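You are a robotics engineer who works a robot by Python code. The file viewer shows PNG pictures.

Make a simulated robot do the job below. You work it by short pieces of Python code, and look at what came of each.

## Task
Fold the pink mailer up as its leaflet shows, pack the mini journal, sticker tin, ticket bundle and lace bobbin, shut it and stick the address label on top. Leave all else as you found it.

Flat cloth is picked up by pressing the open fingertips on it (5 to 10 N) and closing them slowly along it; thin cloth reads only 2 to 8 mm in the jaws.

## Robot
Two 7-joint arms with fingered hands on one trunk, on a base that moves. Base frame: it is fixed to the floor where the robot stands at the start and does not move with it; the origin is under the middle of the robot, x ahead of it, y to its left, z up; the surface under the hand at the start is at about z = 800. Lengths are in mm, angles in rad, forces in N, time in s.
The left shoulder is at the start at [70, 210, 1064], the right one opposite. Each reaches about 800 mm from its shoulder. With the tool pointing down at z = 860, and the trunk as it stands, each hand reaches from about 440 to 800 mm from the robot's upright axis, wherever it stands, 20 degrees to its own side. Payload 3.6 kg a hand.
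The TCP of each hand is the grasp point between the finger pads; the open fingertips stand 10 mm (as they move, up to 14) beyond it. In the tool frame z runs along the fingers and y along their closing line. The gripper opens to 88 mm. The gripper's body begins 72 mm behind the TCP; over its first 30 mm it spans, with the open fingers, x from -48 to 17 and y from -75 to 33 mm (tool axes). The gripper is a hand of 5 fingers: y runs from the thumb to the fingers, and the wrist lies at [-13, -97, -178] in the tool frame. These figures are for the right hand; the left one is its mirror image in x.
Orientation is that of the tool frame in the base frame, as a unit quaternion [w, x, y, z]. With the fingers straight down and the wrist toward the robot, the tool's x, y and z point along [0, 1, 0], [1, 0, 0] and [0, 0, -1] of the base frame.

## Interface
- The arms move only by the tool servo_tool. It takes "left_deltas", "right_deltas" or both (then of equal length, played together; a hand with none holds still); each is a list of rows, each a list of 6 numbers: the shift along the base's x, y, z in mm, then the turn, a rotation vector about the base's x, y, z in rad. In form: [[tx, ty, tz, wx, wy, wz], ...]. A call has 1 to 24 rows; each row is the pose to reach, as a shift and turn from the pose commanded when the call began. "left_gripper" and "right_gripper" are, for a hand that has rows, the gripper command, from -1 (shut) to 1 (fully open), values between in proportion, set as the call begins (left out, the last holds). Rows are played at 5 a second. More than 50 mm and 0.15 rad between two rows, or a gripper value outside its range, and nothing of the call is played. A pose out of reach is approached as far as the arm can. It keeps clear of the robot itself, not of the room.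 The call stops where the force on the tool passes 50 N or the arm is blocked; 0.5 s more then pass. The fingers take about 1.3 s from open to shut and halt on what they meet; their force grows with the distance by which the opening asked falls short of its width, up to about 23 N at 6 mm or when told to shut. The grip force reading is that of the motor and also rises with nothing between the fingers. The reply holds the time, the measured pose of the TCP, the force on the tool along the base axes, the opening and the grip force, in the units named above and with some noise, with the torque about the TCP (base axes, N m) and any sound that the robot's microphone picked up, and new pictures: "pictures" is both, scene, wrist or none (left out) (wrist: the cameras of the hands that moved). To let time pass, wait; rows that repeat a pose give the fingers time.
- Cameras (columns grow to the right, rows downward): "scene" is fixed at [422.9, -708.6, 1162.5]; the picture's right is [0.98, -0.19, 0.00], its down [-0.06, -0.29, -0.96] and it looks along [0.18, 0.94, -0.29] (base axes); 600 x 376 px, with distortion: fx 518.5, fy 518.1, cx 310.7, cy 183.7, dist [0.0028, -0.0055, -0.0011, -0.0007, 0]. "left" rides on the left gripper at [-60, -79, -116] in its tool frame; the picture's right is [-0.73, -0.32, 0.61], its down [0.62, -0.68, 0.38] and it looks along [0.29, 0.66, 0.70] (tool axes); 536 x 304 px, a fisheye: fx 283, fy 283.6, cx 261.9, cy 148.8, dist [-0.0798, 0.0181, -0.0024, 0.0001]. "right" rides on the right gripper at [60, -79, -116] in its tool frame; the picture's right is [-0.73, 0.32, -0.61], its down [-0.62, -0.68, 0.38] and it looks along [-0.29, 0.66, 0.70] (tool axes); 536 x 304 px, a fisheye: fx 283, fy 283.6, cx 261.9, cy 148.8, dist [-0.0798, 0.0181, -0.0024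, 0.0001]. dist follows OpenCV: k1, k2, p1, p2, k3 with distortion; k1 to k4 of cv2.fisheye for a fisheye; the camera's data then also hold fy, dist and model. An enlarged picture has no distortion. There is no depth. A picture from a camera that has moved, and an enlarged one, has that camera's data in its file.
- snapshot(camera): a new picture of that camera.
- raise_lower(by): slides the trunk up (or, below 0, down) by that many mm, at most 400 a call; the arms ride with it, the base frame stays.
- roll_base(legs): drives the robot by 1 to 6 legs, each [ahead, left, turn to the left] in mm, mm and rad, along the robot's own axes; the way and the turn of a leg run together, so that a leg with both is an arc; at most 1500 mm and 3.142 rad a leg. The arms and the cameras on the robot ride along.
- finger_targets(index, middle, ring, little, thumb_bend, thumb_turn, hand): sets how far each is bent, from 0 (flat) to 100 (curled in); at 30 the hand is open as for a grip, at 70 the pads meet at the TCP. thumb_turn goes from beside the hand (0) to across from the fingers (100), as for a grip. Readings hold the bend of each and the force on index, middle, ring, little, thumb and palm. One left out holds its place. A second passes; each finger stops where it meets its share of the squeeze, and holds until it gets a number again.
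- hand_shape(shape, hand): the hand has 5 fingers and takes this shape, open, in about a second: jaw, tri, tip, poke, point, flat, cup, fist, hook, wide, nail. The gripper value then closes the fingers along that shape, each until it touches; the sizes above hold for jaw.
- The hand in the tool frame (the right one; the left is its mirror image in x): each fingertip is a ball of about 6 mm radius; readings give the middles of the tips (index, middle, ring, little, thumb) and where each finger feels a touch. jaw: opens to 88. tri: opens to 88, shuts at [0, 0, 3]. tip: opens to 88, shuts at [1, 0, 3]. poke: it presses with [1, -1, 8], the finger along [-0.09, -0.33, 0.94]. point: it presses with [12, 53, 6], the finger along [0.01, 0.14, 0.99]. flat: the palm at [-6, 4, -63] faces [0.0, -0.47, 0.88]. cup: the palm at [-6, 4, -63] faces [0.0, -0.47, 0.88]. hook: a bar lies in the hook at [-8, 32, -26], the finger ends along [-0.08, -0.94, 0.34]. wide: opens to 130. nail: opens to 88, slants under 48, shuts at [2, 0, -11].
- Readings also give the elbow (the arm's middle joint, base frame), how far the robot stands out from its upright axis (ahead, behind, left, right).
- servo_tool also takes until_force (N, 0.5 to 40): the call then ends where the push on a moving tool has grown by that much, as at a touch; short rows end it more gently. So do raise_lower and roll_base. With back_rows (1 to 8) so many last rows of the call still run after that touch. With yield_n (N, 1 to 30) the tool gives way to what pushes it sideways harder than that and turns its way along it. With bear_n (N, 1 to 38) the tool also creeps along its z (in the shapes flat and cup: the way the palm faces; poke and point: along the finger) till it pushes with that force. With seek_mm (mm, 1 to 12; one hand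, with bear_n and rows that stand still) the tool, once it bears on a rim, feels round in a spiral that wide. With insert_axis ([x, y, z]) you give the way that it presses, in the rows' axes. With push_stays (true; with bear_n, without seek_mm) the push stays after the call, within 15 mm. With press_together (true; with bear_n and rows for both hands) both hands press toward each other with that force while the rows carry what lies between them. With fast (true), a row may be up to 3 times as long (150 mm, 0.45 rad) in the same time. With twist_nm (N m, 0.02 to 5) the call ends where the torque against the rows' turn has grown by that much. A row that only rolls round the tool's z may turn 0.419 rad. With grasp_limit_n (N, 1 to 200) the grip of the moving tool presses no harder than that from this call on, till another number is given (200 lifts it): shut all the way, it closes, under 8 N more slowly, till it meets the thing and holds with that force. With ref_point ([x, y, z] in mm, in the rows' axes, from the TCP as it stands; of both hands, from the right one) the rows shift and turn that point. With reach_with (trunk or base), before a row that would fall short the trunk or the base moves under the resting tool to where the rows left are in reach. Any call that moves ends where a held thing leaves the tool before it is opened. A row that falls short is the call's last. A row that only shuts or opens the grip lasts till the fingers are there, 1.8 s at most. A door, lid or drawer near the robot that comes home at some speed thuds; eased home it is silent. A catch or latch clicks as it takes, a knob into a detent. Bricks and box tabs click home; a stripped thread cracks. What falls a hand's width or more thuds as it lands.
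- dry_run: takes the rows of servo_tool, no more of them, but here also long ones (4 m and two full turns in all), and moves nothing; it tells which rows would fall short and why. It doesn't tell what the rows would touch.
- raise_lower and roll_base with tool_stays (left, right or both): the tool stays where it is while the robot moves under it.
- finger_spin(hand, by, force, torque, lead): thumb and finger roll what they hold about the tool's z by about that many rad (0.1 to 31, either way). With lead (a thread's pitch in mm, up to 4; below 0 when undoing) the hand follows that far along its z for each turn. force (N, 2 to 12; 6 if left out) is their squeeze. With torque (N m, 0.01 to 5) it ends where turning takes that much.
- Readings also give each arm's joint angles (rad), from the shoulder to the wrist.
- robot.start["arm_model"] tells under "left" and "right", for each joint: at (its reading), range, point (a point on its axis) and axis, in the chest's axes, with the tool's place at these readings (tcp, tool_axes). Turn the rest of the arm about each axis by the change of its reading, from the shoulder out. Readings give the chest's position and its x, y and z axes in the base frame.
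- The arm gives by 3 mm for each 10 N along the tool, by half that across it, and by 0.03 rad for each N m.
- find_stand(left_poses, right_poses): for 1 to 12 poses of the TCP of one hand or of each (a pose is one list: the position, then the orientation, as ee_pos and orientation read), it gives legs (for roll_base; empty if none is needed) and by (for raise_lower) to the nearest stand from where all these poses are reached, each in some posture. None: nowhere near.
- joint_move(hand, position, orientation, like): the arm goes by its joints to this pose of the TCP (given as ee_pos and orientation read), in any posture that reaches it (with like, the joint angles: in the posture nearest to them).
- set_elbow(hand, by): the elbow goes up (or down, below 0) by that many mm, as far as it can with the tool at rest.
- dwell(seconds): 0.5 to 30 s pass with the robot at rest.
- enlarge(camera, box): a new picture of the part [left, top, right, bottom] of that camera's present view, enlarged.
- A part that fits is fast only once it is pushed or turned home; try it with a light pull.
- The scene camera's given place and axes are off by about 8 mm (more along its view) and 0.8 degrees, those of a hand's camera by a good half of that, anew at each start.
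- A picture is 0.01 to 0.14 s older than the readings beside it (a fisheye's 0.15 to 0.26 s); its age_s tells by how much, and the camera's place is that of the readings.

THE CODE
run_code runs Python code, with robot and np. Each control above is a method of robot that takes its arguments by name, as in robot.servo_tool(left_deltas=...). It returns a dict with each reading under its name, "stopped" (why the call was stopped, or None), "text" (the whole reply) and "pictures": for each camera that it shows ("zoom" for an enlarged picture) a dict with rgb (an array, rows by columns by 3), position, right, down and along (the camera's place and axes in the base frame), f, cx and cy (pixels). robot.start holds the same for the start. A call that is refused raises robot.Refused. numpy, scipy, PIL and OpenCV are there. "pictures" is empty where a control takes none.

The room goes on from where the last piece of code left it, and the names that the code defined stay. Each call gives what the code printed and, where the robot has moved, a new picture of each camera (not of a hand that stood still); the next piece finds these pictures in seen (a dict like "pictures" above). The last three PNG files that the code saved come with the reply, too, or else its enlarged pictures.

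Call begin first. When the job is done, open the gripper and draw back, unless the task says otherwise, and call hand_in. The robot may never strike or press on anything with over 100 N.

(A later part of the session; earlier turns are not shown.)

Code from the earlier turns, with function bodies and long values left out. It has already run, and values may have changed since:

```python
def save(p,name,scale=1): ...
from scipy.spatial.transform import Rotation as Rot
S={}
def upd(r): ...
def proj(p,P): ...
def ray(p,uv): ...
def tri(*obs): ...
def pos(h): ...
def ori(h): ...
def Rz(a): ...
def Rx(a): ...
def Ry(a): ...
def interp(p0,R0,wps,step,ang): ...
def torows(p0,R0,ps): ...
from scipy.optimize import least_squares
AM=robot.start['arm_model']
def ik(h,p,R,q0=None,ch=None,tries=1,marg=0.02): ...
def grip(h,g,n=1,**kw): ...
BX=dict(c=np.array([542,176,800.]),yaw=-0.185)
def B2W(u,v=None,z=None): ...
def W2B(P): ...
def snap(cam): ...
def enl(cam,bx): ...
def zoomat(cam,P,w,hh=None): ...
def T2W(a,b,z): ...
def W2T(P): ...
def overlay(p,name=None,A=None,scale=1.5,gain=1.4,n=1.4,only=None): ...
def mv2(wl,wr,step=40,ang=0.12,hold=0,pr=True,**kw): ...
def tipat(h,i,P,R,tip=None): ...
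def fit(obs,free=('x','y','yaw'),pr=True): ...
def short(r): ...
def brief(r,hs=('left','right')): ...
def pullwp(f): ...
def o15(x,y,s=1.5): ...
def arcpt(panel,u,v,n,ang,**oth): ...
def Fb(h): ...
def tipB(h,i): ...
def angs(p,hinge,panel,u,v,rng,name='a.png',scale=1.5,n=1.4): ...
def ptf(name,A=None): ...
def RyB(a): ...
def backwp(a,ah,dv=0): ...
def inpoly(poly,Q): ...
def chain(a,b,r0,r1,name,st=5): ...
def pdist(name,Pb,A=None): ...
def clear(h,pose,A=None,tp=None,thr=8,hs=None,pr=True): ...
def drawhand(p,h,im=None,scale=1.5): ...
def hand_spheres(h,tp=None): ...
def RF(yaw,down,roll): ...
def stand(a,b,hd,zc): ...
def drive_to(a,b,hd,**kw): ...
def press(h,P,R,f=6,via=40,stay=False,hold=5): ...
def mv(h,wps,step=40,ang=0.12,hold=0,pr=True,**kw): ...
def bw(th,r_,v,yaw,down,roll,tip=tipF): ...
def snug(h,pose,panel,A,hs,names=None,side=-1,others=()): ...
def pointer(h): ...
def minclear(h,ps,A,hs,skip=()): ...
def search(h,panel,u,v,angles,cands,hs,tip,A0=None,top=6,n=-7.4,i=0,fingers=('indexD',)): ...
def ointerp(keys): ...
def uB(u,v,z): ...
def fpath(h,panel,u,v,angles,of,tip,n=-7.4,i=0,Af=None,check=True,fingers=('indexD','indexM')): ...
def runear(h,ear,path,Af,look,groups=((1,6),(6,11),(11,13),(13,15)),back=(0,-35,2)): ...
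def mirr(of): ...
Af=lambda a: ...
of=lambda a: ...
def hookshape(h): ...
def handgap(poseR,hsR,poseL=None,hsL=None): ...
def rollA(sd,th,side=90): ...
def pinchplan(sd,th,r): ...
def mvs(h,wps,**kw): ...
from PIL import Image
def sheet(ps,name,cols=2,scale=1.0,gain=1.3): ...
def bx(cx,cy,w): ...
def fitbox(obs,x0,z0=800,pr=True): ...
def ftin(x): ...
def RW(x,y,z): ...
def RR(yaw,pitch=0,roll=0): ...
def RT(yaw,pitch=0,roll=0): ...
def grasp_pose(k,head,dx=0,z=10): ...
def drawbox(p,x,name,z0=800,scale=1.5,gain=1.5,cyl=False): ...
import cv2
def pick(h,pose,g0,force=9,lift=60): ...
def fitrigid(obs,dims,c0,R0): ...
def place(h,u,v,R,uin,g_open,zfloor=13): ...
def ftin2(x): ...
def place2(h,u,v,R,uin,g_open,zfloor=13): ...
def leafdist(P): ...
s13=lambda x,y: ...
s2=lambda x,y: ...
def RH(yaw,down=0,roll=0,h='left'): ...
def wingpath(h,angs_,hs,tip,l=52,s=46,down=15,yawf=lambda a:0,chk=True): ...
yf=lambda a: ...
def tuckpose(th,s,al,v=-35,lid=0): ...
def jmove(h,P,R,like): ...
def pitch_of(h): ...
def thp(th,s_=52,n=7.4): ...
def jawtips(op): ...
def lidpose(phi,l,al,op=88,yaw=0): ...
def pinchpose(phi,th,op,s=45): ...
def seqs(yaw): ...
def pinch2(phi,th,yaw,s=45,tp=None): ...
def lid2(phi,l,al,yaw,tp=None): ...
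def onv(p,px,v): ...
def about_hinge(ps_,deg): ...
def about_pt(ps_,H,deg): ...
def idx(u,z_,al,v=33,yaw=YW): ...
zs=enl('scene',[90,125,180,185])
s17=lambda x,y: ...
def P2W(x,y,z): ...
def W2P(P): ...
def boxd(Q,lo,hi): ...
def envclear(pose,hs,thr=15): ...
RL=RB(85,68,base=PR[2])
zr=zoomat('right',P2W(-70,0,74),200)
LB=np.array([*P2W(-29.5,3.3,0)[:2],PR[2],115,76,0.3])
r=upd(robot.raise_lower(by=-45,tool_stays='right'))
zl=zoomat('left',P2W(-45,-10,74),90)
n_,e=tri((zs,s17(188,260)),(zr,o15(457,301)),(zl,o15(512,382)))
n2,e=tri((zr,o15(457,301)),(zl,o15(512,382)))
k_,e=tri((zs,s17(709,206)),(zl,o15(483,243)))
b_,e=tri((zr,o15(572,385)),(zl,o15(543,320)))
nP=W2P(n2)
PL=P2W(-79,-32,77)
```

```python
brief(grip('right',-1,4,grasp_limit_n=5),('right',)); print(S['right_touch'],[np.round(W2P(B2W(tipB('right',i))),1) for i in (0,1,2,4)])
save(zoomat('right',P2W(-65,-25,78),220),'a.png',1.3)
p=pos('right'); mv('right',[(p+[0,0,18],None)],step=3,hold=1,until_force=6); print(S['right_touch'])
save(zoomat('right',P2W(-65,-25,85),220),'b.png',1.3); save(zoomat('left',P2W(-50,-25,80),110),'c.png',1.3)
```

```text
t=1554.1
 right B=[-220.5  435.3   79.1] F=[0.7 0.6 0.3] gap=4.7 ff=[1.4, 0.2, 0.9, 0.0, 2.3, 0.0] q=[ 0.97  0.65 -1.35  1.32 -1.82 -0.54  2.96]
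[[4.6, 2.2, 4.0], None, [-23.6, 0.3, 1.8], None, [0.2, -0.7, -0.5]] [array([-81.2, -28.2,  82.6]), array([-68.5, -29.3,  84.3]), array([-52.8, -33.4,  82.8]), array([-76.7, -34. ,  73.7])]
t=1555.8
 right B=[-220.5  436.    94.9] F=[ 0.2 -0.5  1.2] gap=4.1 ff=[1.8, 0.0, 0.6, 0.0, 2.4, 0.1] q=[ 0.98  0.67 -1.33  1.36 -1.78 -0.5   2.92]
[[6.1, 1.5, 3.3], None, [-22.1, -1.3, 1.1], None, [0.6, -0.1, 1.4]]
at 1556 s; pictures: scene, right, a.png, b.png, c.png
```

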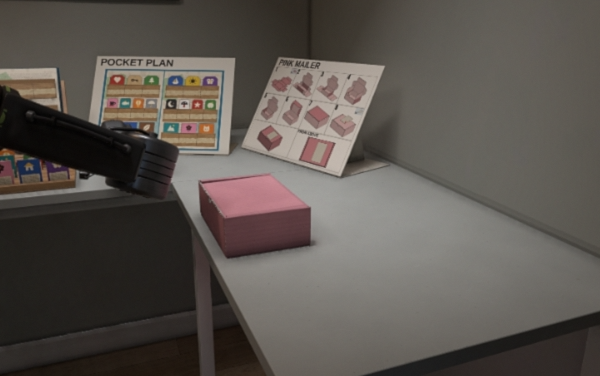

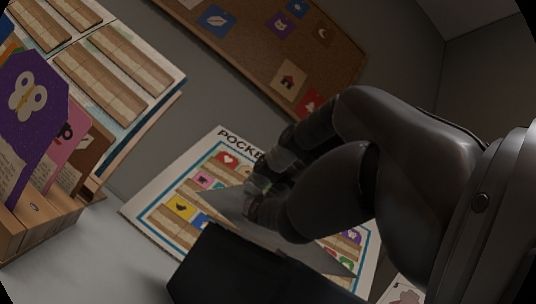

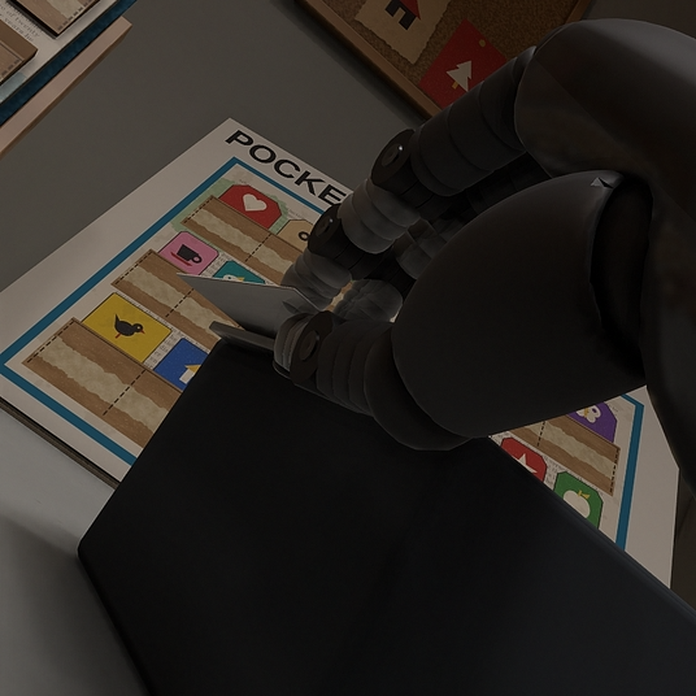

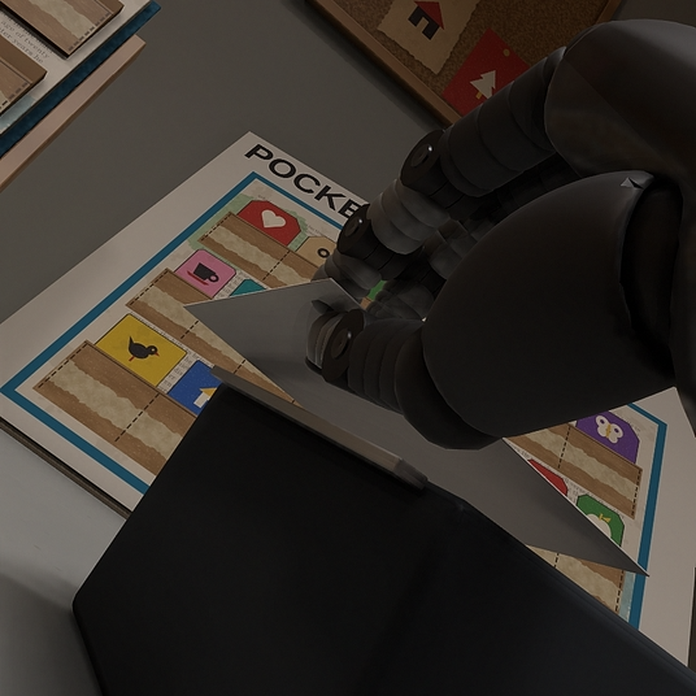

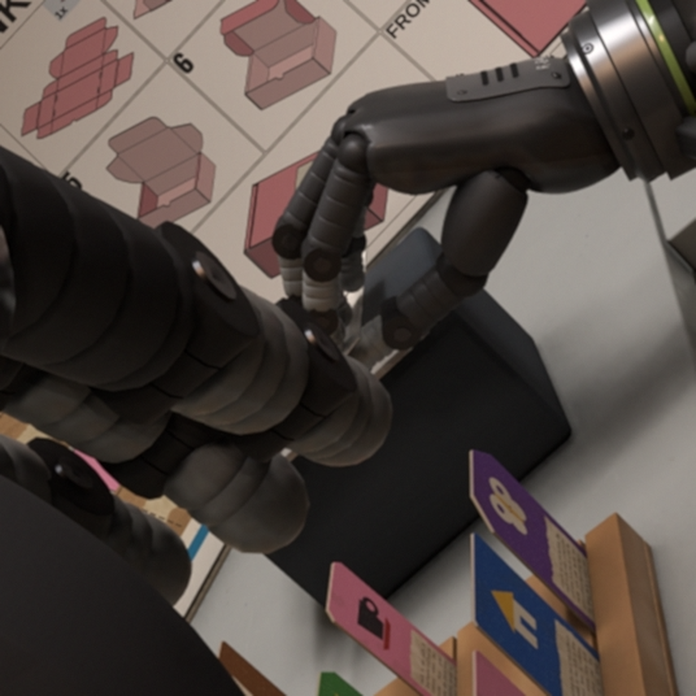

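```python
brief(grip('right',-1,4,grasp_limit_n=9),('right',))
p=pos('right'); mv('right',[(p+[0,0,25],None),(p+[0,0,60],None)],step=5,hold=1,until_force=6); print(S['right_touch'],S['right_fingertips'])
zr=snap('right'); save(zr,'a.png',2); zl=zoomat('left',pos('right'),130); save(zl,'b.png',1.3)
```

```text
t=1556.6
 right B=[-220.4  435.9   95.1] F=[0.3 0.6 0.6] gap=3.2 ff=[4.0, 1.2, 1.1, 0.0, 6.2, 0.1] q=[ 0.98  0.67 -1.33  1.36 -1.78 -0.5   2.92]
t=1559.5
 right B=[-222.3  436.4  155.2] F=[ 0.6 -0.1  0.2] gap=0.2 ff=[4.6, 1.4, 0.4, 0.0, 6.5, 0.1] q=[ 1.    0.71 -1.21  1.49 -1.58 -0.35  2.72]
[[5.0, 1.6, 3.1], [-8.9, 0.4, 2.4], [-22.0, -1.4, -0.4], None, [0.5, -1.1, 1.9]] [[4.7, 4.9, 2.8], [-9.7, 3.8, 1.3], [-22.9, 2.4, -0.2], [-36.0, 3.0, -10.4], [1.4, -3.9, 2.1]]
at 1560 s; pictures: scene, right, a.png, b.png
```

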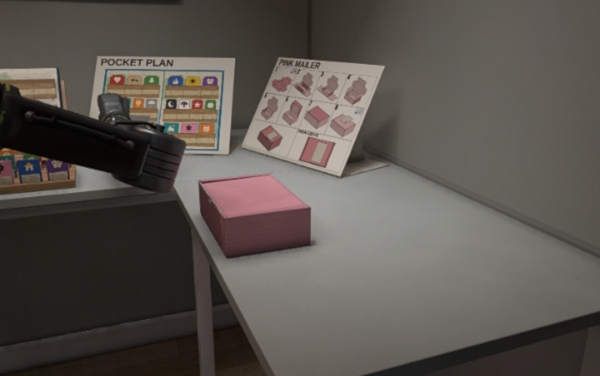

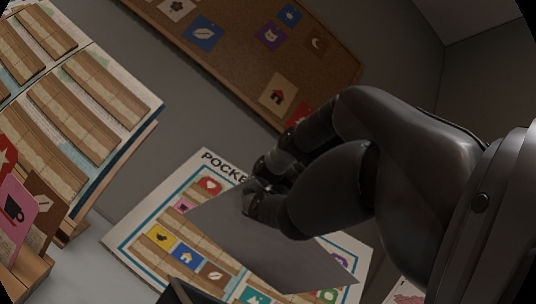

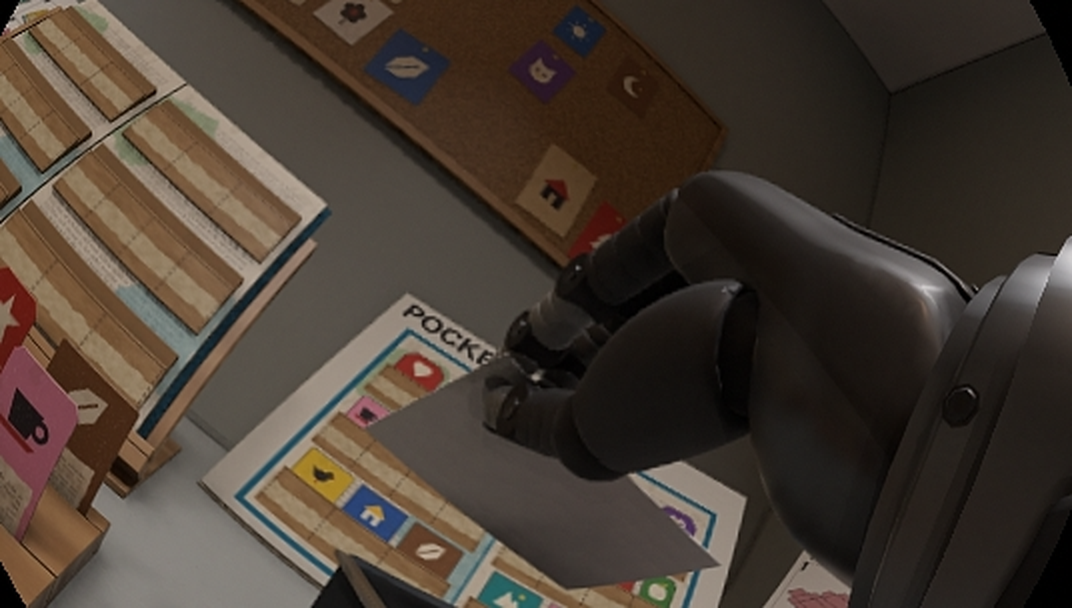

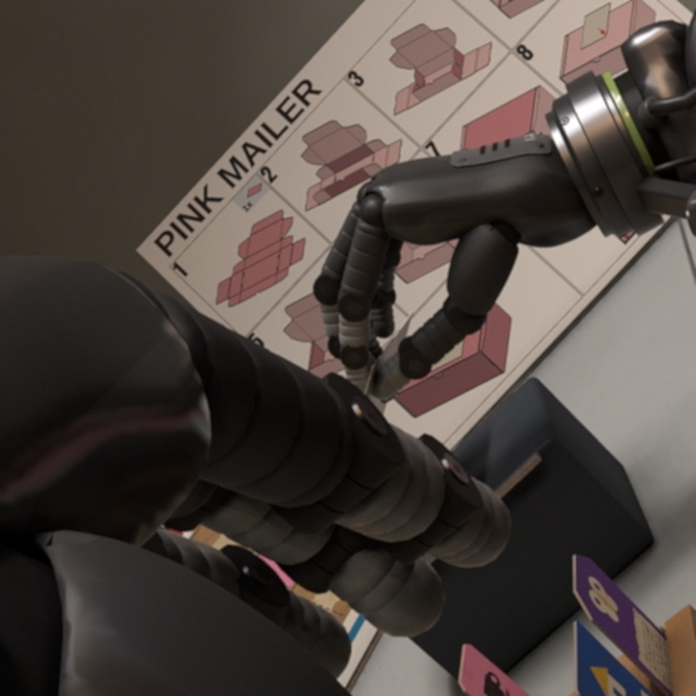

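```python
def fitlabel(obs,h='right',c0=(-45,0,27),pinch=(0,0,2.5),w=2.0):
    p,R=pos(h),ori(h); R0=R@np.array([[-1,0,0],[0,0,1],[0,1,0]]).T   # label x (QR->text), y (near->far), z (print side)
    def f(x):
        Rl=Rot.from_rotvec(x[3:]).as_matrix()@R0; c=p+R@(np.array(c0)+x[:3]); out=[]
        for pic,s,px in obs:
            o,d=ray(pic,px); out+=list(np.cross(d,c+Rl@np.array([s[0]*57.5,s[1]*38,0])-o))
        if w: out.append(w*((p+R@np.array(pinch)-c)@Rl[:,2]))
        return np.array(out)
    s=least_squares(f,np.zeros(6)); Rl=Rot.from_rotvec(s.x[3:]).as_matrix()@R0; c=p+R@(np.array(c0)+s.x[:3])
    print('centre in tool',np.round(R.T@(c-p),1),'rot',np.round(np.degrees(R.T@s.x[3:]),1),'pinch on label',np.round(Rl.T@(p+R@np.array(pinch)-c),1),'res',np.round(np.abs(s.fun).max(),2))
    return R.T@(c-p),R.T@Rl
cL,RLab=fitlabel([(zr,(-1,1),s2(365,430)),(zr,(1,1),s2(568,588)),(zr,(1,-1),s2(720,565))])
mv('right',[(T2W(-130,520,190),RT(88,60)),(T2W(-130,400,200),RT(85,50))],step=15,ang=0.06); print(np.round(W2T(S['right_elbow'])))
r=upd(robot.raise_lower(by=120)); print(S['chest position'][2],S['right_touch'])
```

```text
centre in tool [-44.5  -7.2  33.3] rot [5.8 3.  5.3] pinch on label [-46.4 -28.8  -0. ] res 0.08
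t=1563.2
 right B=[-217.2  239.3  199.6] F=[ 0.2 -0.   0.5] gap=0.2 ff=[5.6, 1.5, 0.7, 0.0, 7.8, 0.0] q=[ 1.3   1.42 -1.47  2.33 -0.22 -0.48  1.68]
[-48. -79. 271.]
1204.2 [[3.9, 1.5, 3.2], [-8.3, -1.8, 1.5], [-23.8, -3.3, 0.3], None, [-0.1, 0.0, 1.8]]
at 1565 s; pictures: scene, right, left
```

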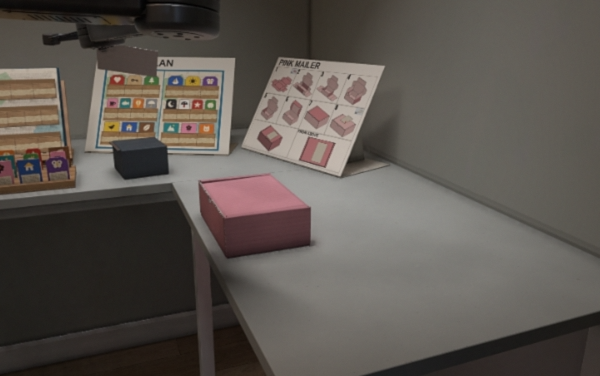

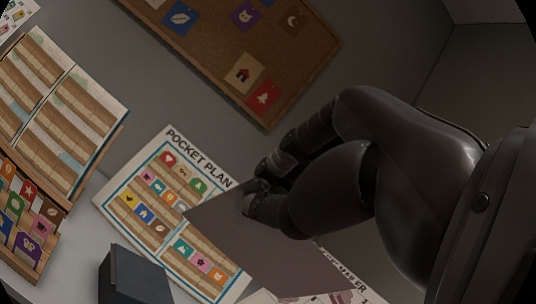

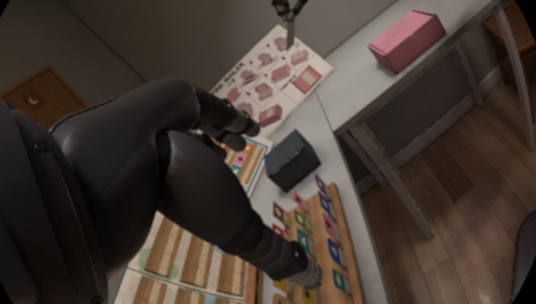

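```python
drive_to(-430,110,0); print(S['right_touch'],[np.round(W2T(pos(h))) for h in('left','right')])
zf=enl('scene',[290,130,345,172]); save(zf,'a.png',1.6)
ps=zoomat('scene',B2W([0,-30,40]),170); save(ps,'b.png',1.5); overlay(ps,'c.png')
```

```text
robot [-432.  108.] -0.4 chest z 1204.5 None
[[4.3, 1.6, 3.2], [-7.9, -0.7, 1.9], [-23.9, -2.8, -0.1], None, [-0.2, -1.1, 2.2]] [array([-72., 311., 298.]), array([ 86., -98., 320.])]
at 1568 s; pictures: scene, right, left, a.png, b.png, c.png
```

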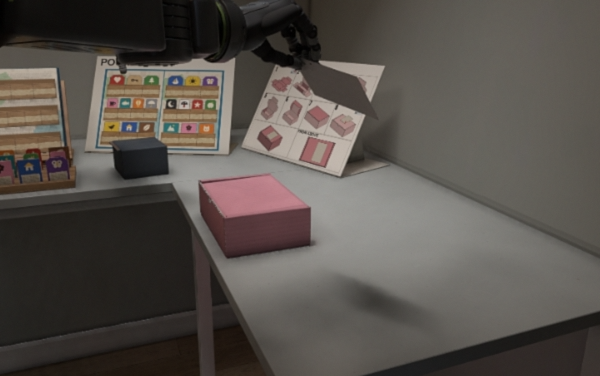

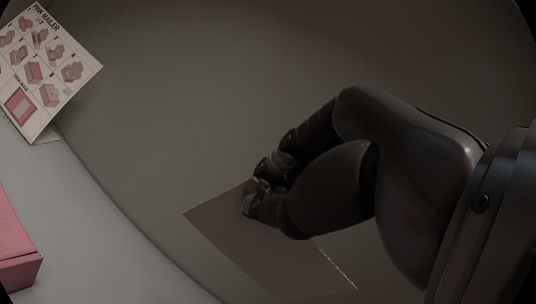

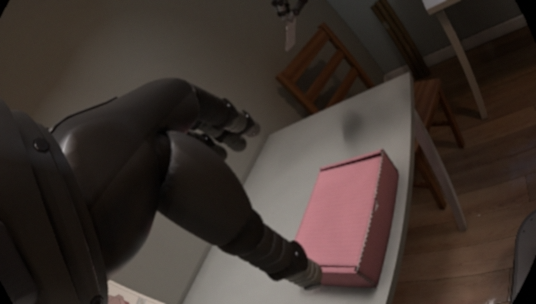

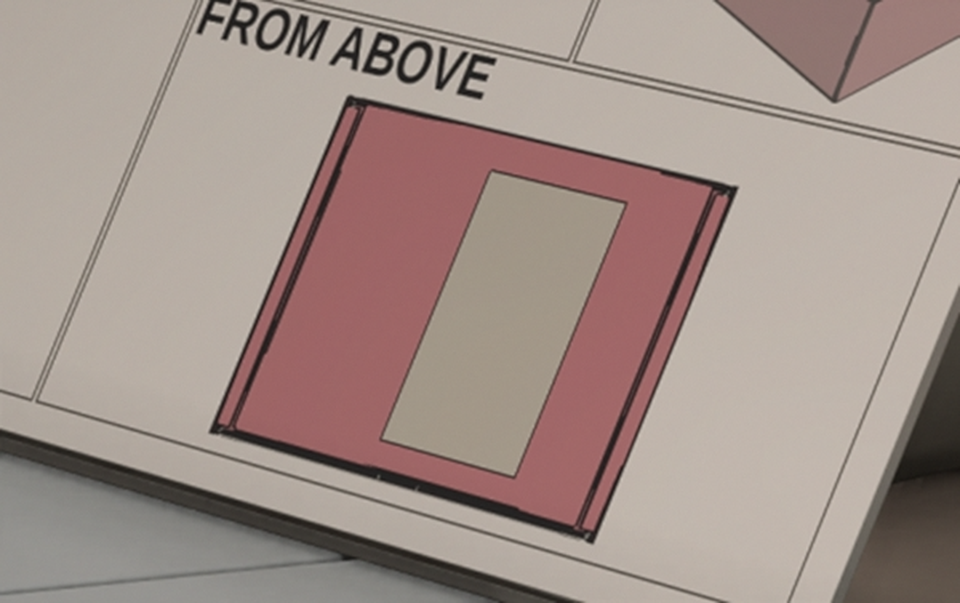

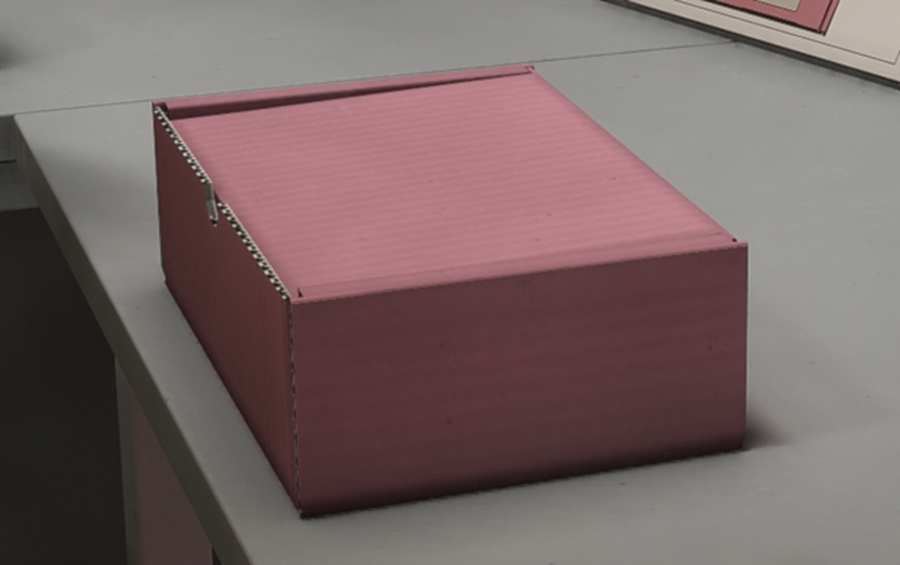

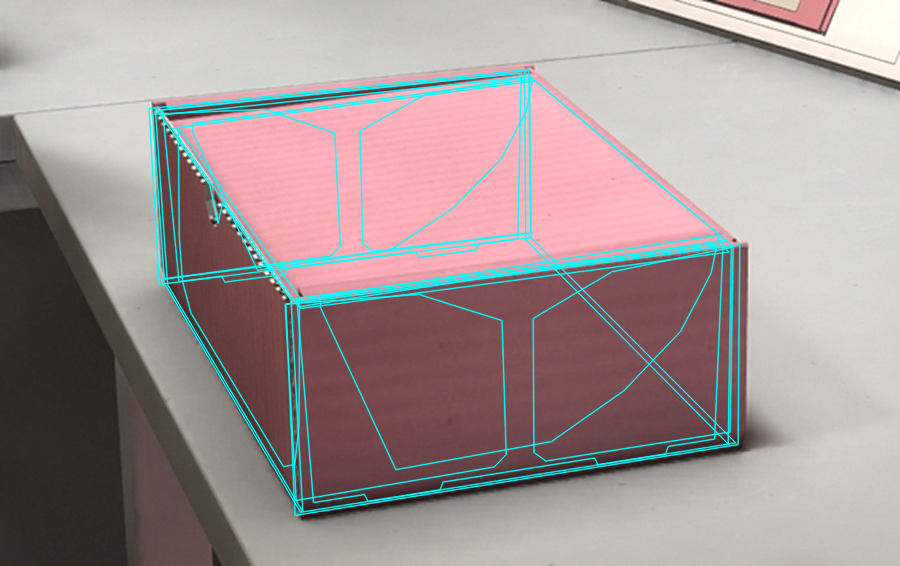

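```python
pr_=snap('right'); save(pr_,'a.png',2)
zs=zoomat('scene',pos('right')+ori('right')@np.array([-44,-7,33]),170); save(zs,'b.png')
sc=snap('scene'); save(sc,'c.png',1.5)
print(pos('right'),np.round(ori('right'),3),zs['rgb'].shape)
```

```text
[ 529.3  -80.3 1119.9] [[-0.574  0.527  0.627]
 [ 0.819  0.365  0.443]
 [ 0.004  0.768 -0.641]] (377, 600, 3)
at 1568 s; pictures: a.png, b.png, c.png
```

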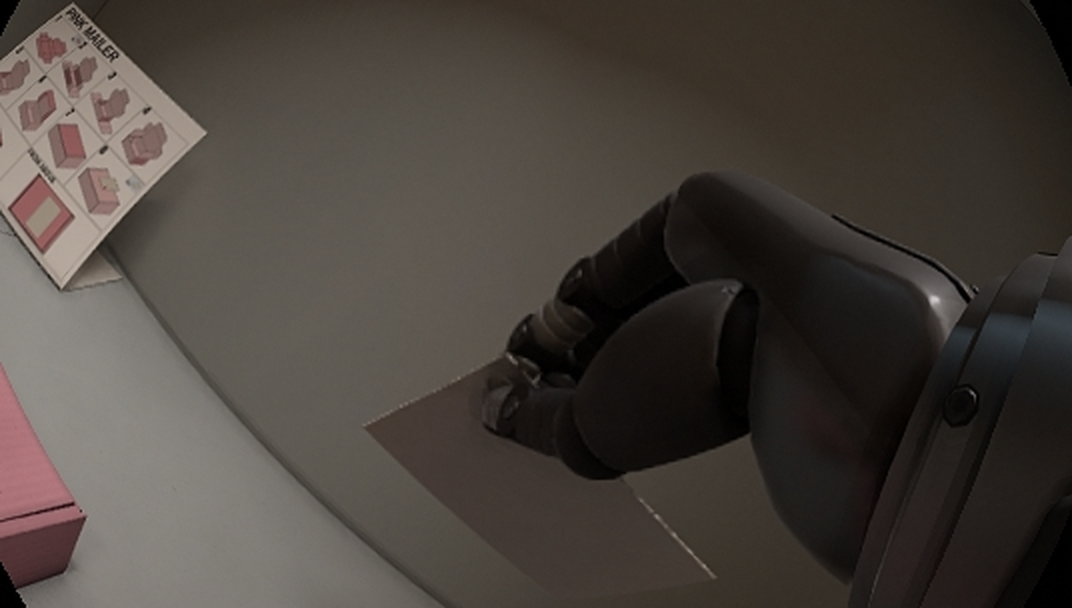

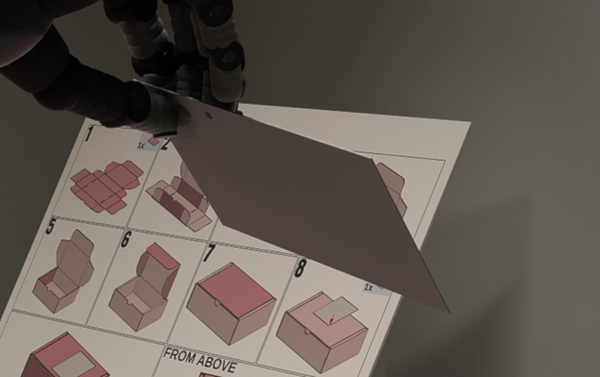

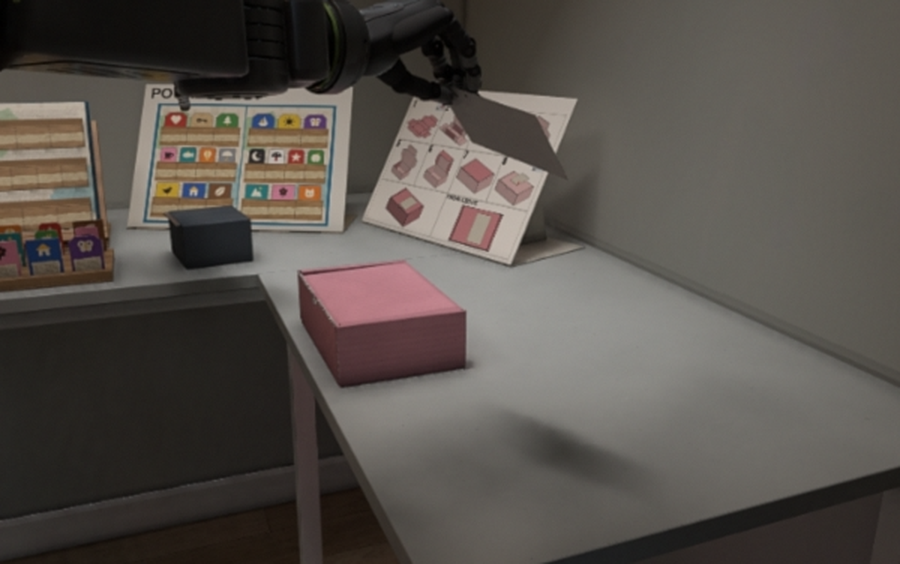

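```python
cL,RL=fitlabel([(zs,(-1,-1),(133,79)),(zs,(-1,1),(221,224)),(zs,(1,-1),(374,160)),(zs,(1,1),(451,313)),(pr_,(-1,1),(181.3,213.2)),(pr_,(1,-1),(357.8,288.3))])
print(np.round(RL,3))
src=np.float32([(348,96),(738,187),(593,542),(211,432)]); dst=np.float32([(72.7,110),(72.7,-110),(-72.7,-110),(-72.7,110)])
Hh=cv2.getPerspectiveTransform(src,dst)
lab=cv2.perspectiveTransform(np.float32([[(491,171),(627,203),(515,478),(380,439)]]),Hh)[0]; print(lab, lab.mean(0))
save(zf,'a.png',1.6)
r=upd(robot.dwell(seconds=0.5)); print(r['text'])
```

```text
centre in tool [-41.3 -10.3  33.1] rot [7.2 3.9 8.8] pinch on label [-44.1 -28.3   0. ] res 0.58
[[-0.986  0.077 -0.148]
 [-0.157 -0.119  0.98 ]
 [ 0.058  0.99   0.129]]
[[ 56.627655  17.640009]
 [ 56.83185  -58.406773]
 [-57.266846 -58.544968]
 [-56.916775  18.497938]] [ -0.18102932 -20.203447  ]
time_s: 1568.9
left_ee_pos: [297.2, 292.3, 1098.0]
left_orientation: [0.198, 0.899, 0.381, 0.084]
left_force: [0.2, 0.7, 0.9]
left_mean force: [0.07, 0.25, -0.34]
left_torque: [-0.03, -0.02, -0.01]
left_finger_gap: 86.8
left_finger_force: 0.2
left_shape: jaw
left_bend: [30.0, 30.0, 30.0, 30.0, 30.0, 97.0]
left_finger forces: [0.0, 0.0, 0.0, 0.1, 0.1, 0.0]
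left_fingertips: [[-4.5, 50.3, 1.6], [9.8, 50.3, 3.9], [24.2, 50.7, -0.3], [37.4, 47.4, -16.3], [-0.2, -50.3, 1.4]]
left_joint angles: [2.182, 1.799, -2.053, 2.513, 1.868, -0.693, -0.318]
left_elbow: [-68.1, 542.1, 1166.6]
right_ee_pos: [529.8, -80.1, 1119.7]
right_orientation: [0.194, 0.419, 0.803, 0.377]
right_force: [-0.6, -0.7, 0.4]
right_mean force: [-0.13, -0.03, 0.13]
right_torque: [0.03, 0.03, 0.01]
right_finger_gap: 0.0
right_finger_force: 9.0
right_shape: jaw
right_bend: [70.0, 71.0, 71.0, 72.0, 71.0, 100.0]
right_finger forces: [4.9, 1.8, 0.4, 0.0, 7.2, 0.0]
right_fingertips: [[4.0, 4.5, 3.2], [-8.4, 3.2, 1.6], [-23.7, 2.9, 0.6], [-36.5, 1.9, -10.2], [1.4, -4.0, 2.0]]
right_touch: [[5.7, 1.0, 3.1], [-8.2, -1.5, 2.7], [-23.8, -3.5, 0.5], -, [0.2, 0.4, 1.9]]
right_joint angles: [1.384, 1.426, -1.548, 2.332, -0.216, -0.483, 1.696]
right_elbow: [217.1, -445.4, 1192.7]
trunk travel left (down, up): [-741.0, 199.0]
robot x, y, heading: [-18.8, 25.4, 0.181]
stands out: [540.0, 267.0, 585.0, 575.0]
chest position: [-15.9, 29.5, 1204.5]
chest axes: [[0.9835, 0.1807, -0.0014], [-0.1807, 0.9835, -0.0001], [0.0013, 0.0004, 1.0]]
at 1569 s; pictures: scene, a.png
```

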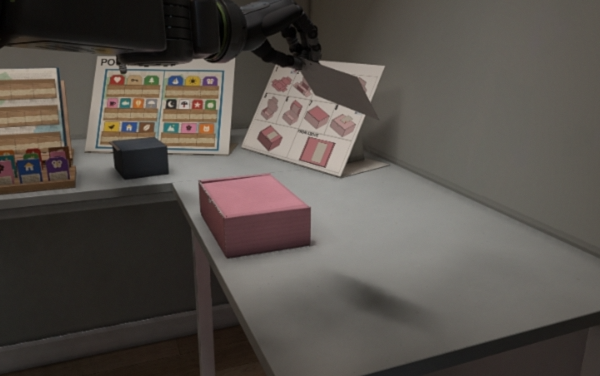

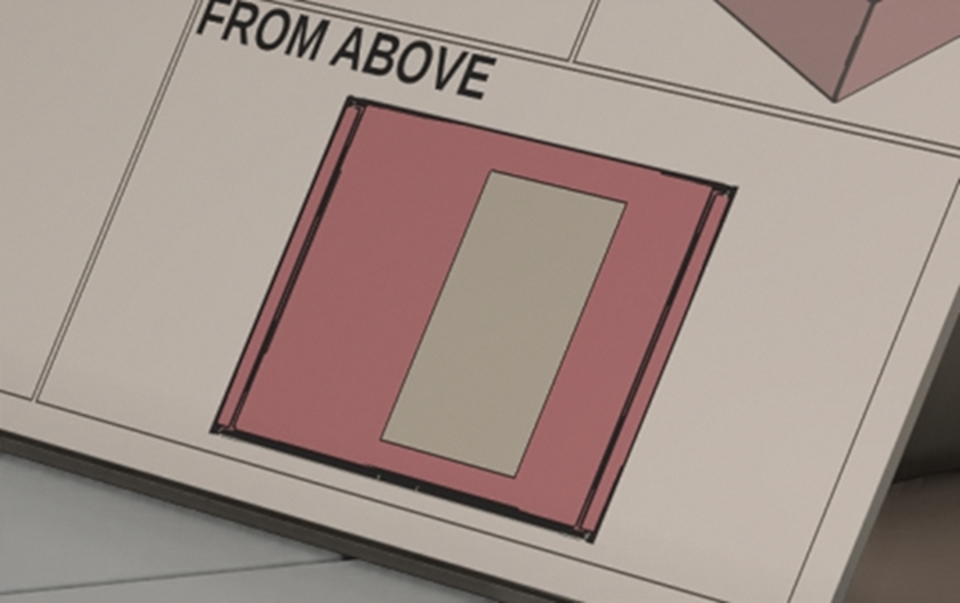

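```python
def lidz(u): return 69.75+u*5.5/145
def labpose(th,lift=0,du=0,dv=0,cL_=None,RL_=None):
    c_=cL if cL_ is None else cL_; R_=RL if RL_ is None else RL_
    Rl=Rz(BX['yaw'])@Ry(-np.arctan(5.5/145))@Rx(-np.radians(th))
    far=B2W(du,-20.2+38+dv,lidz(0)+lift); c=far-Rl@np.array([0,38,0])
    R=Rl@R_.T; return c-R@c_,R
for th in (35,42,50):
    P,R=labpose(th); Rb=Rz(BX['yaw']).T@R
    print(th,np.round(W2B(P),1),'z axis',np.round(Rb[:,2],2),'x axis',np.round(Rb[:,0],2),'wrist',np.round(W2B(P+R@np.array([-13,-97,-178]))),'cam',np.round(W2B(P+R@np.array([60,-79,-116]))))
```

```text
35 [-45.7 -38.7 107.2] z axis [ 0.08  0.89 -0.46] x axis [-0.98 -0.02 -0.2 ] wrist [ -28. -241.  108.] cam [ -98. -179.   80.]
42 [-46.  -33.5 113.8] z axis [ 0.08  0.82 -0.56] x axis [-0.98 -0.04 -0.2 ] wrist [ -29. -234.  139.] cam [ -99. -176.  104.]
50 [-46.2 -26.7 120.5] z axis [ 0.08  0.74 -0.67] x axis [-0.98 -0.06 -0.19] wrist [ -31. -222.  173.] cam [-100. -169.  131.]
at 1569 s; pictures: none, as the robot has not moved
```

```python
hsR=hand_spheres('right')
for i in range(len(hsR[0])):
    if 'thumb' in hsR[2][i] or 'thenar' in hsR[2][i] or hsR[2][i] in('cam',): print(hsR[2][i],np.round(hsR[0][i]),hsR[1][i])
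print(set(hsR[2]))
print(np.round(np.array(AM['right']['range']),2).tolist())
for th in (35,42,50,58):
    P,R=labpose(th); Pf=B2W(-45,-48.5,lidz(-45)+11)
    print(th,ik('right',P,R,tries=3),ik('right',Pf,R,tries=3)); clear('right',(Pf,R),hs=hsR,thr=20)
```

```text
thenar [  0. -35. -84.] 15.0
thenar [ -0. -33. -79.] 14.333333333333334
thenar [ -1. -31. -73.] 13.666666666666666
thenar [ -1. -30. -68.] 13.0
thenar [ -2. -28. -63.] 12.333333333333334
thenar [ -2. -26. -57.] 11.666666666666668
thenar [ -3. -24. -52.] 11.0
thumbP [  2. -21. -50.] 8.0
thumbP [  2. -20. -45.] 7.928571428571429
thumbP [  2. -18. -40.] 7.857142857142857
thumbP [  1. -16. -35.] 7.785714285714286
thumbP [  1. -15. -30.] 7.714285714285714
thumbP [  1. -13. -25.] 7.642857142857143
thumbP [  0. -11. -20.] 7.571428571428571
thumbP [ -0. -10. -15.] 7.5
thumbD [  3. -10. -15.] 7.5
thumbD [ 2. -8. -9.] 7.0
thumbD [ 2. -6. -4.] 6.5
thumbD [ 1. -4.  2.] 6.0
cam [  62.  -85. -127.] 19.0
{'littleD', 'cam', 'thumbP', 'ringD', 'thumbD', 'camarm', 'indexP', 'indexM', 'wristring', 'middleD', 'littleM', 'middleP', 'ringP', 'thenar', 'littleP', 'palm', 'wrist', 'ringM', 'indexD', 'middleM'}
[[-1.15, 2.97], [-0.4, 2.57], [-2.57, 2.57], [0.03, 2.51], [-2.86, 2.86], [-1.41, 1.41], [-3.0, 3.0]]
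35 (np.float64(0.0), array([ 0.79,  0.54, -1.26,  1.24, -0.2 ,  1.04,  0.89])) (np.float64(0.0), array([ 0.76,  0.5 , -1.25,  1.12, -0.22,  1.13,  0.84]))
{'stripR/thenar': 0.1, 'lid/thumbD': 0.5, 'sideR/thenar': 1.6, 'innerR/thenar': 1.7, 'lid/thumbP': 2.1, 'stripR/thumbP': 3.8, 'fearR/thenar': 4.6, 'innerR/thumbP': 4.8, 'sideR/thumbP': 5.8, 'lid/thenar': 6.0, 'wingR/thenar': 6.7, 'lid/indexD': 6.8, 'wingR/thumbP': 7.4, 'fearR/thumbP': 8.0, 'lid/middleD': 8.6, 'lid/ringD': 11.6, 'tuck/thumbD': 13.8, 'tuck/indexD': 15.5, 'tuck/thumbP': 16.5, 'front/thumbD': 17.2, 'front/indexD': 17.6, 'lid/indexM': 17.6, 'lid/littleD': 17.9, 'front/thumbP': 18.7}
42 (np.float64(0.0), array([ 0.87,  0.58, -1.34,  1.36, -0.26,  0.9 ,  0.98])) (np.float64(0.0), array([ 0.82,  0.55, -1.32,  1.23, -0.27,  1.  ,  0.91]))
{'lid/thumbD': 0.5, 'lid/thumbP': 4.3, 'lid/indexD': 6.2, 'stripR/thenar': 7.1, 'lid/middleD': 8.2, 'innerR/thenar': 8.5, 'sideR/thenar': 8.6, 'stripR/thumbP': 9.8, 'innerR/thumbP': 10.8, 'lid/ringD': 11.2, 'fearR/thenar': 11.6, 'lid/thenar': 11.9, 'sideR/thumbP': 12.4, 'wingR/thenar': 12.8, 'wingR/thumbP': 12.8, 'fearR/thumbP': 14.3, 'tuck/thumbD': 14.9, 'tuck/indexD': 15.1, 'front/indexD': 17.3, 'tuck/thumbP': 17.7, 'front/thumbD': 17.8, 'lid/indexM': 18.3, 'lid/littleD': 18.7}
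50 (np.float64(0.0), array([ 0.98,  0.62, -1.44,  1.46, -0.34,  0.76,  1.11])) (np.float64(0.0), array([ 0.9 ,  0.6 , -1.41,  1.34, -0.34,  0.86,  1.02]))
{'lid/thumbD': 0.6, 'lid/indexD': 5.5, 'lid/thumbP': 6.7, 'lid/middleD': 7.7, 'lid/ringD': 10.7, 'tuck/indexD': 14.6, 'stripR/thenar': 14.8, 'tuck/thumbD': 15.5, 'innerR/thenar': 16.2, 'sideR/thenar': 16.5, 'stripR/thumbP': 16.6, 'front/indexD': 17.1, 'innerR/thumbP': 17.3, 'wingR/thumbP': 18.3, 'front/thumbD': 18.6, 'lid/indexM': 18.8, 'lid/thenar': 18.8, 'tuck/thumbP': 19.0, 'fearR/thenar': 19.3, 'lid/littleD': 19.4, 'sideR/thumbP': 19.8, 'wingR/thenar': 19.9}
58 (np.float64(0.0), array([ 1.12,  0.62, -1.56,  1.54, -0.43,  0.64,  1.28])) (np.float64(0.0), array([ 1.01,  0.63, -1.51,  1.42, -0.43,  0.75,  1.16]))
{'lid/thumbD': 0.9, 'lid/indexD': 4.8, 'lid/middleD': 7.2, 'lid/thumbP': 9.1, 'lid/ringD': 10.1, 'tuck/indexD': 14.2, 'tuck/thumbD': 15.6, 'front/indexD': 16.8, 'lid/indexM': 19.0, 'front/thumbD': 19.3, 'lid/littleD': 19.8}
at 1569 s; pictures: none, as the robot has not moved
```

```python
P,R=labpose(40,lift=45)
wps=[(P+[0,0,70],R),(P,R)]
ps=interp(pos('right'),ori('right'),wps,25,0.07); print(len(ps))
d=robot.dry_run(right_deltas=torows(pos('right'),ori('right'),ps[:24])); print(d['text'])
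print(handgap((P,R),hsR))
```

```text
21
every row is in reach
right fingertips at the last pose, as now bent (base frame): [[440.0, 138.0, 959.0], [453.0, 139.0, 960.0], [468.0, 141.0, 963.0], [480.0, 135.0, 971.0], [445.0, 133.0, 952.0]]
(202, 'middleD', 'middleP')
at 1569 s; pictures: scene
```

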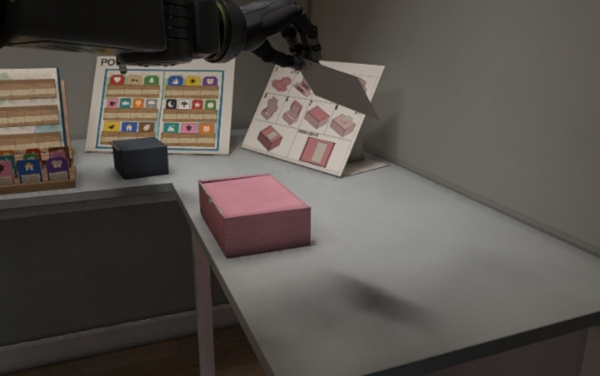

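```python
mvs('right',(P+[0,0,70],R),step=22,ang=0.065)
mvs('right',(P,R),step=15)
def labc(c_=None,R_=None):
    c_=cL if c_ is None else c_; R_=RL if R_ is None else R_
    p,R=pos('right'),ori('right')
    return {s:p+R@(c_+R_@np.array([s[0]*57.5,s[1]*38,0])) for s in [(-1,-1),(-1,1),(1,1),(1,-1)]}
def labov(p,name,scale=1.5,gain=1.3):
    im=overlay(p,None,scale=scale,gain=gain,only=['lid'],n=-1.4)
    tg=[B2W(u,v,lidz(u)) for u,v in [(-57.5,-58.2),(-57.5,17.8),(57.5,17.8),(57.5,-58.2)]]
    for Pp,col in ((list(labc().values()),(0,255,0)),(tg,(255,255,0))):
        for x in Pp:
            uv=(proj(p,np.array(x))+0.5)*scale-0.5; cv2.circle(im,tuple(int(round(a)) for a in uv),4,col,1,cv2.LINE_AA)
    Image.fromarray(im).save(name)
pr_=snap('right'); pl_=snap('left'); zs=zoomat('scene',B2W(0,-20,110),170)
labov(pr_,'a.png',2); labov(pl_,'b.png',2); labov(zs,'c.png',1.5)
```

```text
t=1574.0
 right B=[-44.8 -32.2 226.8] F=[-0.3  0.5  0.8] gap=0.0 ff=[4.9, 1.5, 0.6, 0.1, 6.8, 0.0] q=[ 0.62  0.48 -0.66  1.63 -0.92  1.    1.65]
t=1575.5
 right B=[-47.  -36.3 157.9] F=[0.6 1.  0. ] gap=0.6 ff=[4.8, 0.9, 0.9, 0.0, 6.6, 0.0] q=[ 0.53  0.44 -0.67  1.48 -0.9   1.09  1.44]
at 1576 s; pictures: scene, right, a.png, b.png, c.png
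```

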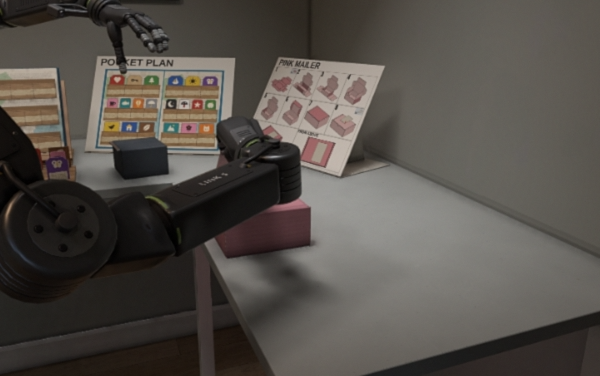

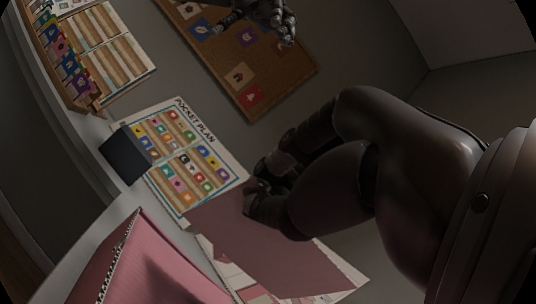

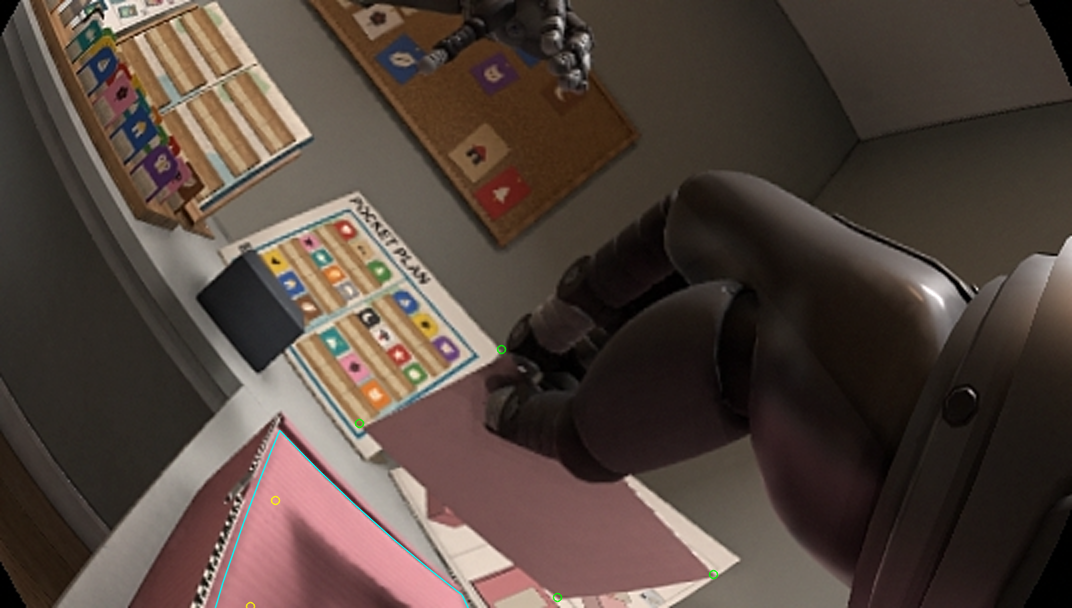

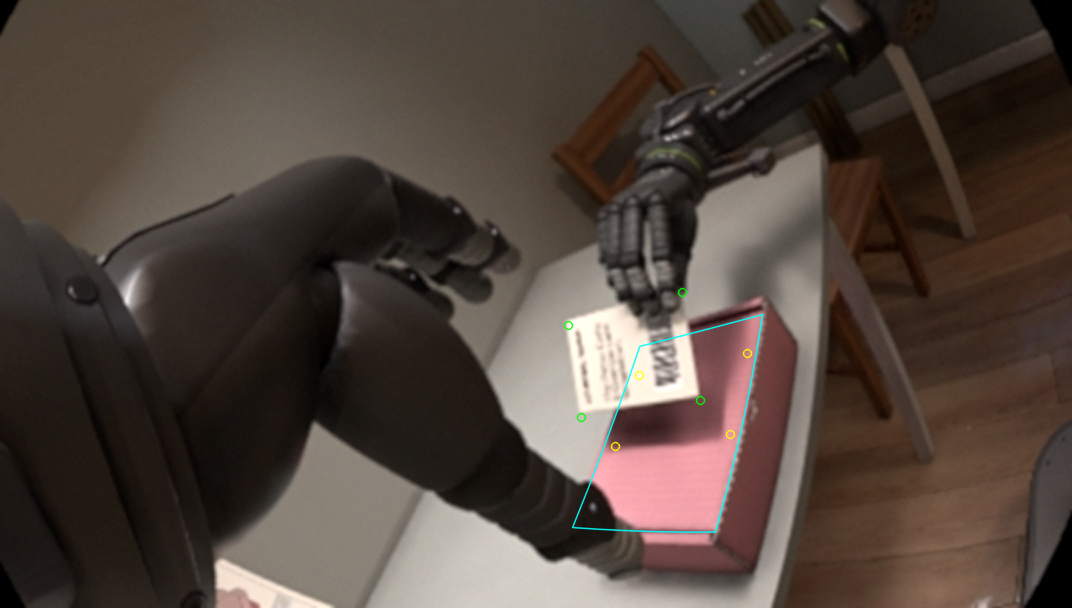

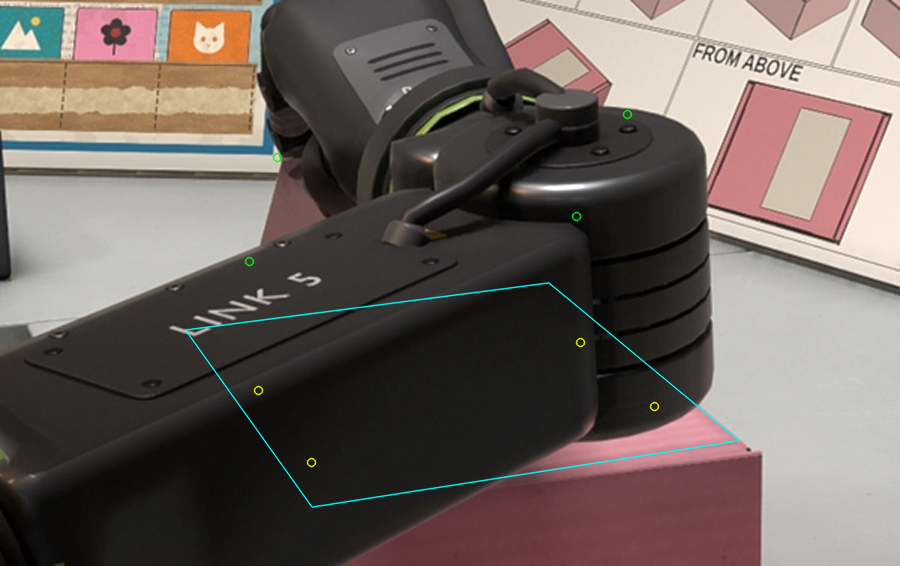

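```python
print(np.round(W2T(S['right_elbow'])),S['chest position'])
r=upd(robot.set_elbow(hand='right',by=110)); brief(r,('right',)); print(np.round(W2T(S['right_elbow'])),S['chest position'])
pr_=snap('right'); labov(pr_,'a.png',2)
zl=zoomat('left',B2W(0,0,90),170); labov(zl,'b.png',2.5,1.0); print(zl['rgb'].shape)
```

```text
[-196. -212.  171.] [-15.7, 28.9, 1204.5]
t=1577.1
 right B=[-46.7 -36.6 157.6] F=[ 0.1 -0.4 -0.4] gap=0.6 ff=[4.7, 0.8, 0.8, 0.0, 6.3, 0.0] q=[ 1.03  0.66 -1.51  1.48 -0.03  0.85  0.89]
[-138. -266.  274.] [-15.2, 30.0, 1204.7]
(536, 536, 3)
at 1577 s; pictures: scene, a.png, b.png
```

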